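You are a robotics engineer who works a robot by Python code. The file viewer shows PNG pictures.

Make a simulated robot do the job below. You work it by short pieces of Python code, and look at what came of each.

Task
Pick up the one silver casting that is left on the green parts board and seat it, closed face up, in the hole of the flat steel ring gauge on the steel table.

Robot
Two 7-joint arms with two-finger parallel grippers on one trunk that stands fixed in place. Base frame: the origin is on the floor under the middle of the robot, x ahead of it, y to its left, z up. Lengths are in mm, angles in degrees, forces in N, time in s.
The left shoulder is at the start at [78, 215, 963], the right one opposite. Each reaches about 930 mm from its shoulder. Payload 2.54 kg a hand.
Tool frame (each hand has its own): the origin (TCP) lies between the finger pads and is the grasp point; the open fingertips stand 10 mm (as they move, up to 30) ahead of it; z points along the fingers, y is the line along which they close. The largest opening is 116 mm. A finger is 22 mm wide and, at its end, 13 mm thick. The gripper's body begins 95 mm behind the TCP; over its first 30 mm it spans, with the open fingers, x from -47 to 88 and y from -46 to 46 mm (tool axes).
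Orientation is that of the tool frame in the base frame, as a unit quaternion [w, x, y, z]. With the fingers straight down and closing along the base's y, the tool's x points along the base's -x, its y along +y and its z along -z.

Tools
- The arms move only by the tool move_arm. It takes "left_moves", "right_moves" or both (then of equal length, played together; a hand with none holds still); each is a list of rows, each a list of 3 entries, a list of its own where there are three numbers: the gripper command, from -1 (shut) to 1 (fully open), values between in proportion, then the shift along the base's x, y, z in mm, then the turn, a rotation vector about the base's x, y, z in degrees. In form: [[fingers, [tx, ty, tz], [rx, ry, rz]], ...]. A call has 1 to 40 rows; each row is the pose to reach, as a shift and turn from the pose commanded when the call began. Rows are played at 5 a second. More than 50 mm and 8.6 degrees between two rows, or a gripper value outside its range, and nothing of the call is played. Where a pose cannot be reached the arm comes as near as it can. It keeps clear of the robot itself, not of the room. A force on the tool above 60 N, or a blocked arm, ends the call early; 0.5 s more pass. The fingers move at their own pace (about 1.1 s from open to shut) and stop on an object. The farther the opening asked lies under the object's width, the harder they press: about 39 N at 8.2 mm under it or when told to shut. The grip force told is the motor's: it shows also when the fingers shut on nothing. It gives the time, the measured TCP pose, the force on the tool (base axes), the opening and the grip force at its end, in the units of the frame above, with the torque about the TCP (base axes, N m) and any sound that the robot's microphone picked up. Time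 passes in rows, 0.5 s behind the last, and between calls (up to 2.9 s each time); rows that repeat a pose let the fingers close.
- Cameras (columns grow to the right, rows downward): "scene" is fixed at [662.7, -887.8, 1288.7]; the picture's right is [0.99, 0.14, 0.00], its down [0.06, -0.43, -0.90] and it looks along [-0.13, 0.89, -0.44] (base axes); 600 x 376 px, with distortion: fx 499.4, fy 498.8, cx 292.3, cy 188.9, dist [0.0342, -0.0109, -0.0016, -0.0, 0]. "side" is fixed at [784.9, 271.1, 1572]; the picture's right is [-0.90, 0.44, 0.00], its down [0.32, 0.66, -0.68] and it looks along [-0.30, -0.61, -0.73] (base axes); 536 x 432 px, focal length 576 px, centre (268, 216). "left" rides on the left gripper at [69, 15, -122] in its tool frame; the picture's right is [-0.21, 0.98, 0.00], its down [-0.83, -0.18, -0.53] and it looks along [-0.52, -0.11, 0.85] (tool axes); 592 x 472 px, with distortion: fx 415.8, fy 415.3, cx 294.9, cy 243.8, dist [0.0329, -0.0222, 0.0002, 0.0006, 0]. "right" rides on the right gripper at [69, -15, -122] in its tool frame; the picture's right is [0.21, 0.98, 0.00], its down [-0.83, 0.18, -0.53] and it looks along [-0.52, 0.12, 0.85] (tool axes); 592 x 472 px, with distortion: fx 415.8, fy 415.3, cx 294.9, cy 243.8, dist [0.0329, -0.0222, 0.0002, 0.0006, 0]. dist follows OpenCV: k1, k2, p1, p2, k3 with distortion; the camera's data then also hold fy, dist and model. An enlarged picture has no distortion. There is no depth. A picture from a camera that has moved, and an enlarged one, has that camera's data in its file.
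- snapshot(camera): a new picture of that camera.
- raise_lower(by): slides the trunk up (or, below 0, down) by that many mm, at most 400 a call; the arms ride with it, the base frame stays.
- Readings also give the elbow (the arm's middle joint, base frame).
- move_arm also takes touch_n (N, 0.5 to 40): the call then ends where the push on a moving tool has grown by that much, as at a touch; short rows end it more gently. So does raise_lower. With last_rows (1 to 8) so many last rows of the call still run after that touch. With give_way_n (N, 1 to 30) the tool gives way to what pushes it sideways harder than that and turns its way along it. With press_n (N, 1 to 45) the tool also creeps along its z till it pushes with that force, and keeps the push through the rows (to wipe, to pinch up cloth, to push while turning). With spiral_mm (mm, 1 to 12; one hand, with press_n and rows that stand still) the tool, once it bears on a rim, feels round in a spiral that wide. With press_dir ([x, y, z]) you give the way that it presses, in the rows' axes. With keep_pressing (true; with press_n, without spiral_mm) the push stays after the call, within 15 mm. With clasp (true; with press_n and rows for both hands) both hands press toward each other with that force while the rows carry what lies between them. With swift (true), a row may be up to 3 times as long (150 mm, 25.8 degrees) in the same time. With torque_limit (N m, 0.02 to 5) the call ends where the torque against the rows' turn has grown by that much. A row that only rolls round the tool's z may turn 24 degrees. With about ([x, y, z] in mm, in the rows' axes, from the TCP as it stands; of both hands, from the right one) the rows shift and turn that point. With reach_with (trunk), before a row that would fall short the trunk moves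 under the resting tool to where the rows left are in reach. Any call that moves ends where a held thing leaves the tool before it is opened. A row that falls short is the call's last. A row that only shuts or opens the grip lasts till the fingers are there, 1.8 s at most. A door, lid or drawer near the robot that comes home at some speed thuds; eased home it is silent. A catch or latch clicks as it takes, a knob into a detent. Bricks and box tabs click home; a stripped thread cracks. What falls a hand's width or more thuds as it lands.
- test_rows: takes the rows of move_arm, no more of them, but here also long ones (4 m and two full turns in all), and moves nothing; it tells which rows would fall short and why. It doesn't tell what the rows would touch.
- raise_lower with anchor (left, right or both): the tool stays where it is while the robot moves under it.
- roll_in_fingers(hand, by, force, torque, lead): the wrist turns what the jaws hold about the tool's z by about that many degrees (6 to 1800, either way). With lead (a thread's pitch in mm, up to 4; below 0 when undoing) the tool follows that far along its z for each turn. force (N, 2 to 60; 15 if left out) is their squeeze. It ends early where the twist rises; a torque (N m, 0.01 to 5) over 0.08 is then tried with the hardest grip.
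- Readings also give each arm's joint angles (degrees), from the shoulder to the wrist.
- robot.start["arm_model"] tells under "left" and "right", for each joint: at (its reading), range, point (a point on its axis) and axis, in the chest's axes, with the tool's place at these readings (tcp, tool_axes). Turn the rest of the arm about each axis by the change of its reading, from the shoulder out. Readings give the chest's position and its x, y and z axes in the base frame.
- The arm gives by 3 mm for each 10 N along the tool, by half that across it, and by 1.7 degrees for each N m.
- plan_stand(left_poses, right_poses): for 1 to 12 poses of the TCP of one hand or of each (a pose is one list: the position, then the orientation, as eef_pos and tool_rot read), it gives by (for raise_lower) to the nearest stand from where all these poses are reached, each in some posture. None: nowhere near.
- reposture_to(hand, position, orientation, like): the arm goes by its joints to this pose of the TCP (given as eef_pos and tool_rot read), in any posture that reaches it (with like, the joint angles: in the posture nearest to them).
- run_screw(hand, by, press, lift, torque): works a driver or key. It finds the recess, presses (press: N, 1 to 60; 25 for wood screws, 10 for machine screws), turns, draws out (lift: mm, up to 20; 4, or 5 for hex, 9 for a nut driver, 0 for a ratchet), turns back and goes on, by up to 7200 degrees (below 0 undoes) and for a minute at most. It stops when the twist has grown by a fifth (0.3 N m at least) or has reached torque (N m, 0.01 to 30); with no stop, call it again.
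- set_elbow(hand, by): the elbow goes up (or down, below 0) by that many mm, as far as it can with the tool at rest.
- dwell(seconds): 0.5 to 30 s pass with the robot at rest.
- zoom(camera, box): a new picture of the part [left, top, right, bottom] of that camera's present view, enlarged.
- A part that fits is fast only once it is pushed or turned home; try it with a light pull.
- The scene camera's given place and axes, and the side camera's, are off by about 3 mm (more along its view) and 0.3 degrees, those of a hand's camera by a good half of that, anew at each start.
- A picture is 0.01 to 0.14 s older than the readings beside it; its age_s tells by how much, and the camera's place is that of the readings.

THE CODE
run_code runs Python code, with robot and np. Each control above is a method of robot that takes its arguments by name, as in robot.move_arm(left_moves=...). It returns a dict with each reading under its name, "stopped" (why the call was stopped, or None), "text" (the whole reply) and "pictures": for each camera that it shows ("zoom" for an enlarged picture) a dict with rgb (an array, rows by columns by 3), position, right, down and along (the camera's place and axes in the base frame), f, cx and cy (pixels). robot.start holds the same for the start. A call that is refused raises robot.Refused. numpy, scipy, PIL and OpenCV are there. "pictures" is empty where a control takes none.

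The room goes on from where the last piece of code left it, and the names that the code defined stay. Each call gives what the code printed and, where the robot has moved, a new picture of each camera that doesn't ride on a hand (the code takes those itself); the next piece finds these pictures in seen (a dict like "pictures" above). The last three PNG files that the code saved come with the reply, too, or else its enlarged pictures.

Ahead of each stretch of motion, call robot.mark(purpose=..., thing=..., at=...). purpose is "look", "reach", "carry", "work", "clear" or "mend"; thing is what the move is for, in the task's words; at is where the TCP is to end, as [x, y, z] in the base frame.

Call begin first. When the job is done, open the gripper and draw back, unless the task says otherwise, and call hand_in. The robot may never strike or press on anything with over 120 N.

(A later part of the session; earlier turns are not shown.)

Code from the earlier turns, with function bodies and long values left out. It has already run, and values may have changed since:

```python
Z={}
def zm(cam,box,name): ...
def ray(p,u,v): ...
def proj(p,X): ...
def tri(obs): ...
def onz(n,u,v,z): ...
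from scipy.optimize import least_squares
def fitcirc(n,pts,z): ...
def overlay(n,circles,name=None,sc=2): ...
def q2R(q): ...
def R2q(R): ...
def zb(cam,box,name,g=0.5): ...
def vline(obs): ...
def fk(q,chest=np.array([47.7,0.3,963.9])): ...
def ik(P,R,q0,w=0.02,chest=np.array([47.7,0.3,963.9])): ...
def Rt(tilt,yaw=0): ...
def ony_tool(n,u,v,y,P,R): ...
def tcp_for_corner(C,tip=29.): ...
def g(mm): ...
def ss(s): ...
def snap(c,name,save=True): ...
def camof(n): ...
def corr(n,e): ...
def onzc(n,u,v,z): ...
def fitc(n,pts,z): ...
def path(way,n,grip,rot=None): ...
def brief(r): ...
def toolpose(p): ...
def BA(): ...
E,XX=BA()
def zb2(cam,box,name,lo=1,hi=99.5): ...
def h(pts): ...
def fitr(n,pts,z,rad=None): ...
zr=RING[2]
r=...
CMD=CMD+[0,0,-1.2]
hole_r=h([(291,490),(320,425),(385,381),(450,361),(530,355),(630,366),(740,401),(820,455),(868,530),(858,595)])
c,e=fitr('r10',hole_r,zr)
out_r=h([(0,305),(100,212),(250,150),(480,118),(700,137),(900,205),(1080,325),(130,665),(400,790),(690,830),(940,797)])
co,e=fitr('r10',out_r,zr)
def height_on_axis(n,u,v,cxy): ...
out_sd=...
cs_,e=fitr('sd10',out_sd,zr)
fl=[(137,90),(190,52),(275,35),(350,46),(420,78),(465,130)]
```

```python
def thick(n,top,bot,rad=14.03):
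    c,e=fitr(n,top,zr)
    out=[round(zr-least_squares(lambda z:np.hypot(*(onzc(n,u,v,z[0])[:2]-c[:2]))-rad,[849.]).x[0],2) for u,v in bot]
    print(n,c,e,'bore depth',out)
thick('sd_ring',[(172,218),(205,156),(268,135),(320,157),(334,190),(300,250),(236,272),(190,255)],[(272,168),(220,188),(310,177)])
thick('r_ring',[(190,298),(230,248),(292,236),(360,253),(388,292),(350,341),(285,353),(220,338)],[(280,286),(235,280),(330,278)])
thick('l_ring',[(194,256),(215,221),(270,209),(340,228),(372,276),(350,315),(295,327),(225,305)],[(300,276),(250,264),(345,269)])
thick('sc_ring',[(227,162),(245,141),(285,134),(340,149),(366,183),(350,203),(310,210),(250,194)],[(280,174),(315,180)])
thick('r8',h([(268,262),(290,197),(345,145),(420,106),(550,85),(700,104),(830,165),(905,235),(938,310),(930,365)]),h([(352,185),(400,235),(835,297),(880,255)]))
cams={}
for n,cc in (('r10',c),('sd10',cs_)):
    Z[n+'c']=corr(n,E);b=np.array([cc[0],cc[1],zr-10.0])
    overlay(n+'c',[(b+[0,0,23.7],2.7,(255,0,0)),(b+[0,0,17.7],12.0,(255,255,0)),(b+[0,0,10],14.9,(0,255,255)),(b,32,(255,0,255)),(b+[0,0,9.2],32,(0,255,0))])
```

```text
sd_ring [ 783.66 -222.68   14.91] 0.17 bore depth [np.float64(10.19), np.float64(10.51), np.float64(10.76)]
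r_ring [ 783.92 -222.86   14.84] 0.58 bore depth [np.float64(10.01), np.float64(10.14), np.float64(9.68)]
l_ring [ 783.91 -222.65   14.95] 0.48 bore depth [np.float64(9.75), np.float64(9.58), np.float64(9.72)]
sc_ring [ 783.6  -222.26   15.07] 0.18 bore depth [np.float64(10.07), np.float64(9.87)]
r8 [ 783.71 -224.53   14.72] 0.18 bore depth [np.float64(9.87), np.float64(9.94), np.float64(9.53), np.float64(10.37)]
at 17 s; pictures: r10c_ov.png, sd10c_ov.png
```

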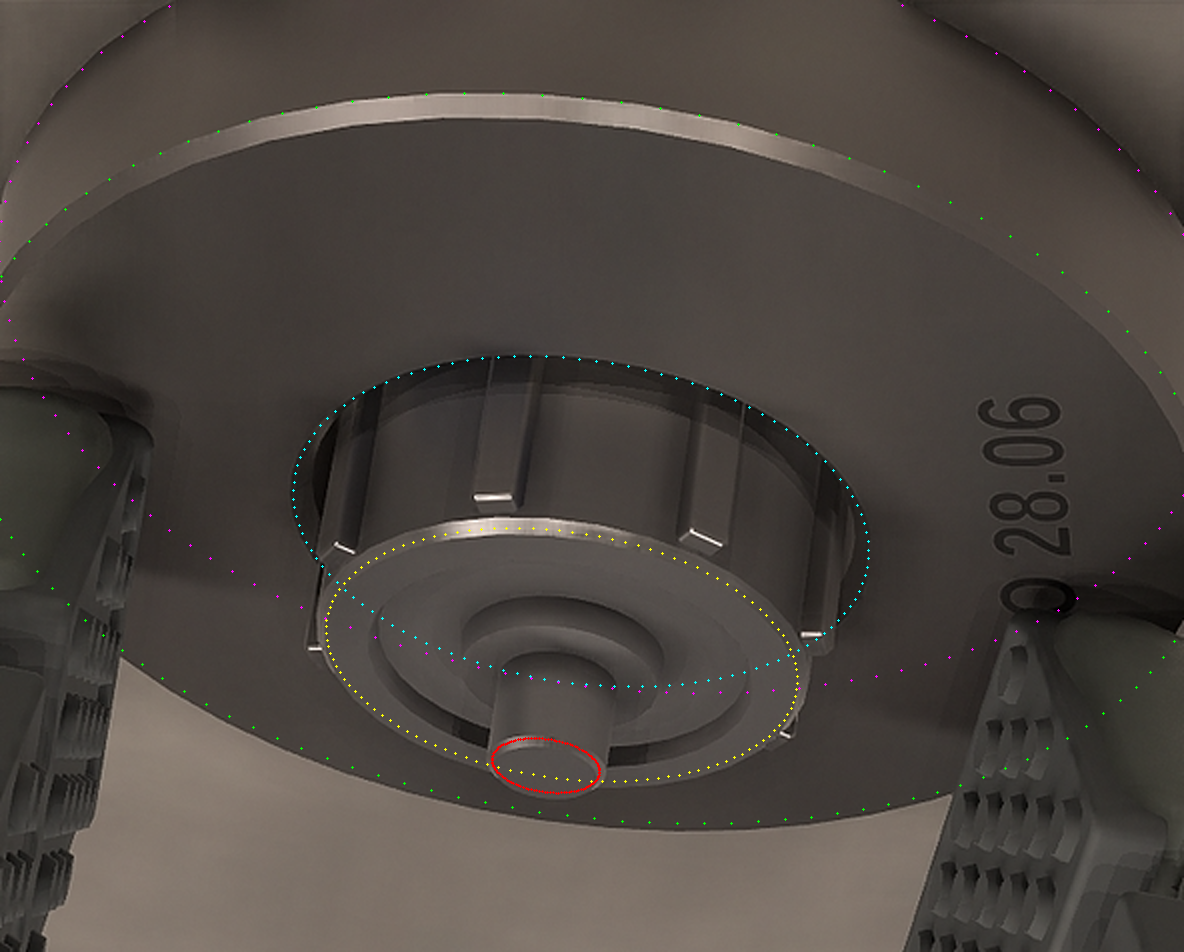

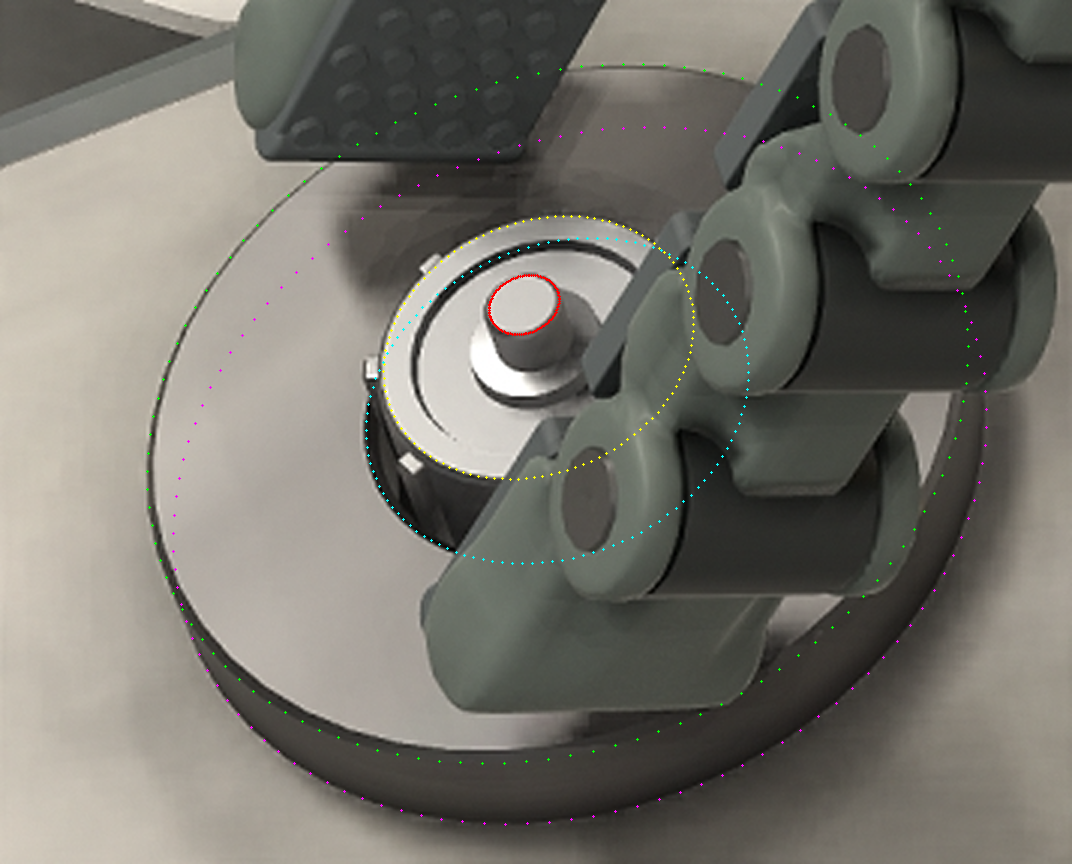

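```python
END=CMD+[-70,0,110]
rows=path([CMD+[-12,0,55],END],9,1)
for i,a in enumerate(rows): a[0]=float(g(44)+(1-g(44))*min(1,max(0,(i-1)/6)))
print(robot.test_rows(right_moves=rows)['text'])
robot.mark(purpose='clear',thing='silver casting in the ring gauge',at=[float(a) for a in END])
r=robot.move_arm(right_moves=rows);CMD=END.copy();brief(r)
zb2('scene',[405,238,465,282],'sc11')
zb2('side',[85,310,140,358],'sd11')
```

```text
every row is in reach
stopped None t 19.4
clock: 19.4
right_eef_pos: [703.7, -222.9, 1000.3]
right_tool_rot: [0.303, 0.0, 0.953, -0.001]
right_contact_force: [-0.1, -0.6, 0.4]
right_ft_torque: [-0.04, 0.0, -0.02]
right_opening: 115.9
right_gripper_force: 0.1
right_joint angles: [-47.7, 141.3, 63.2, 83.4, -81.4, 68.6, -138.2]
right_elbow: [293.5, -420.7, 1148.1]
right joints allow a turn about the tool's z of: [310.0, -30.0]
trunk travel left (down, up): [-200.0, 89.0]
chest position: [47.7, 0.3, 964.2]
at 19 s; pictures: scene, side, sc11.png, sd11.png
```

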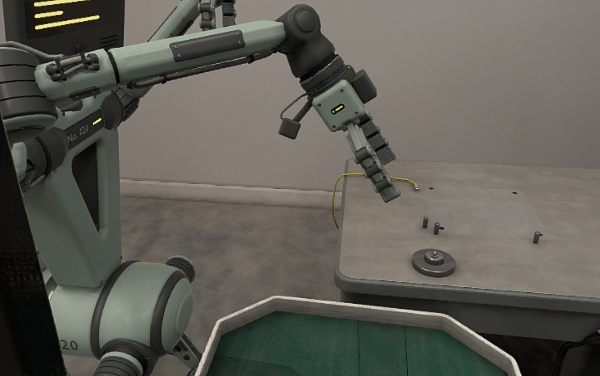

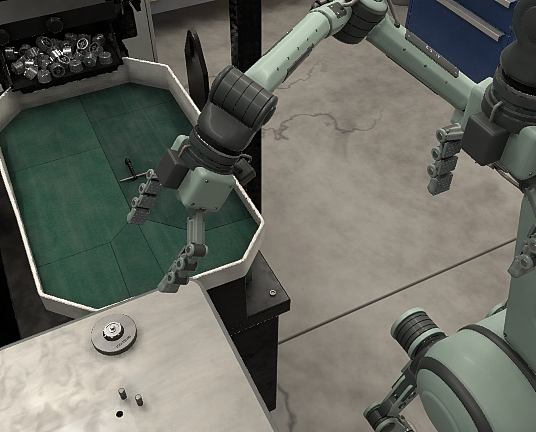

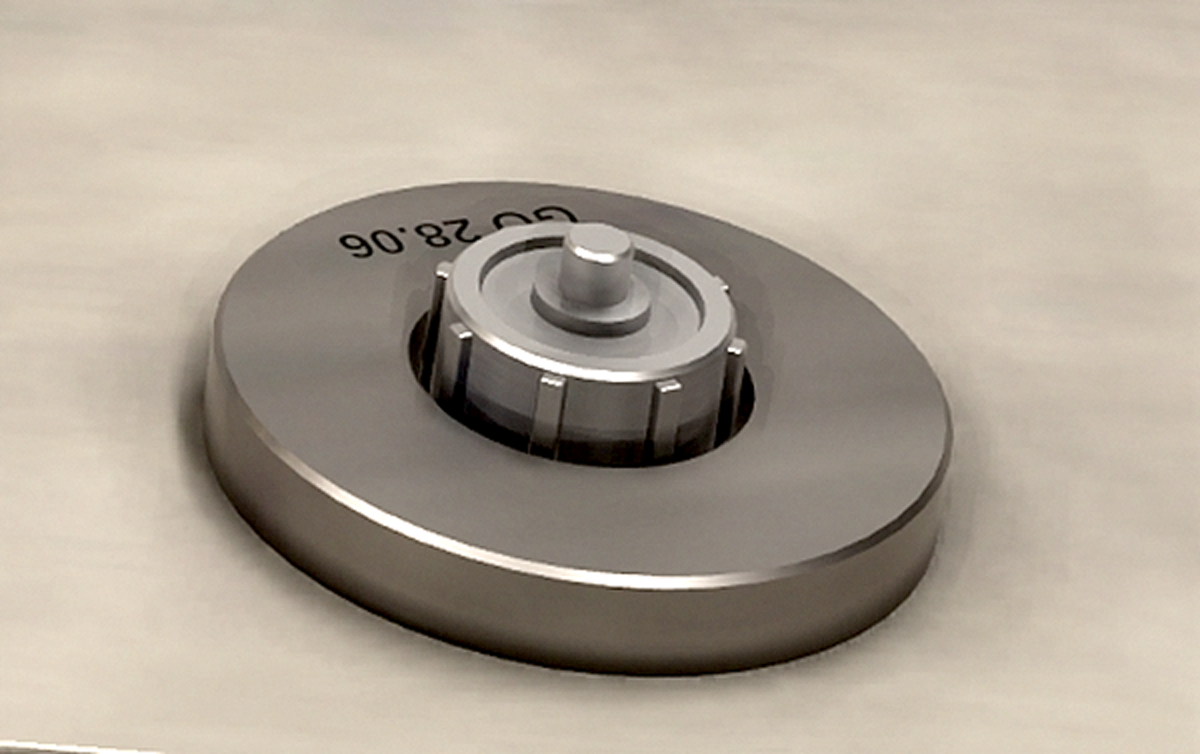

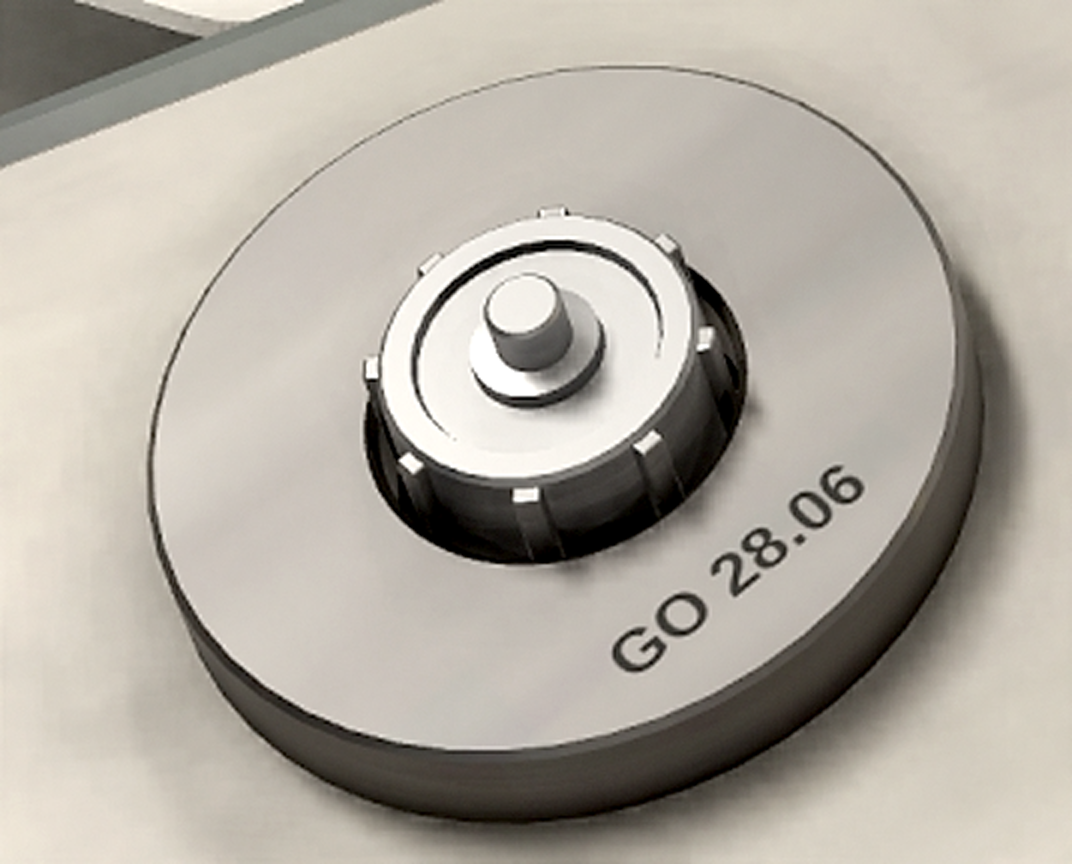

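Request:
hand_in()

```text
Handed in.
```

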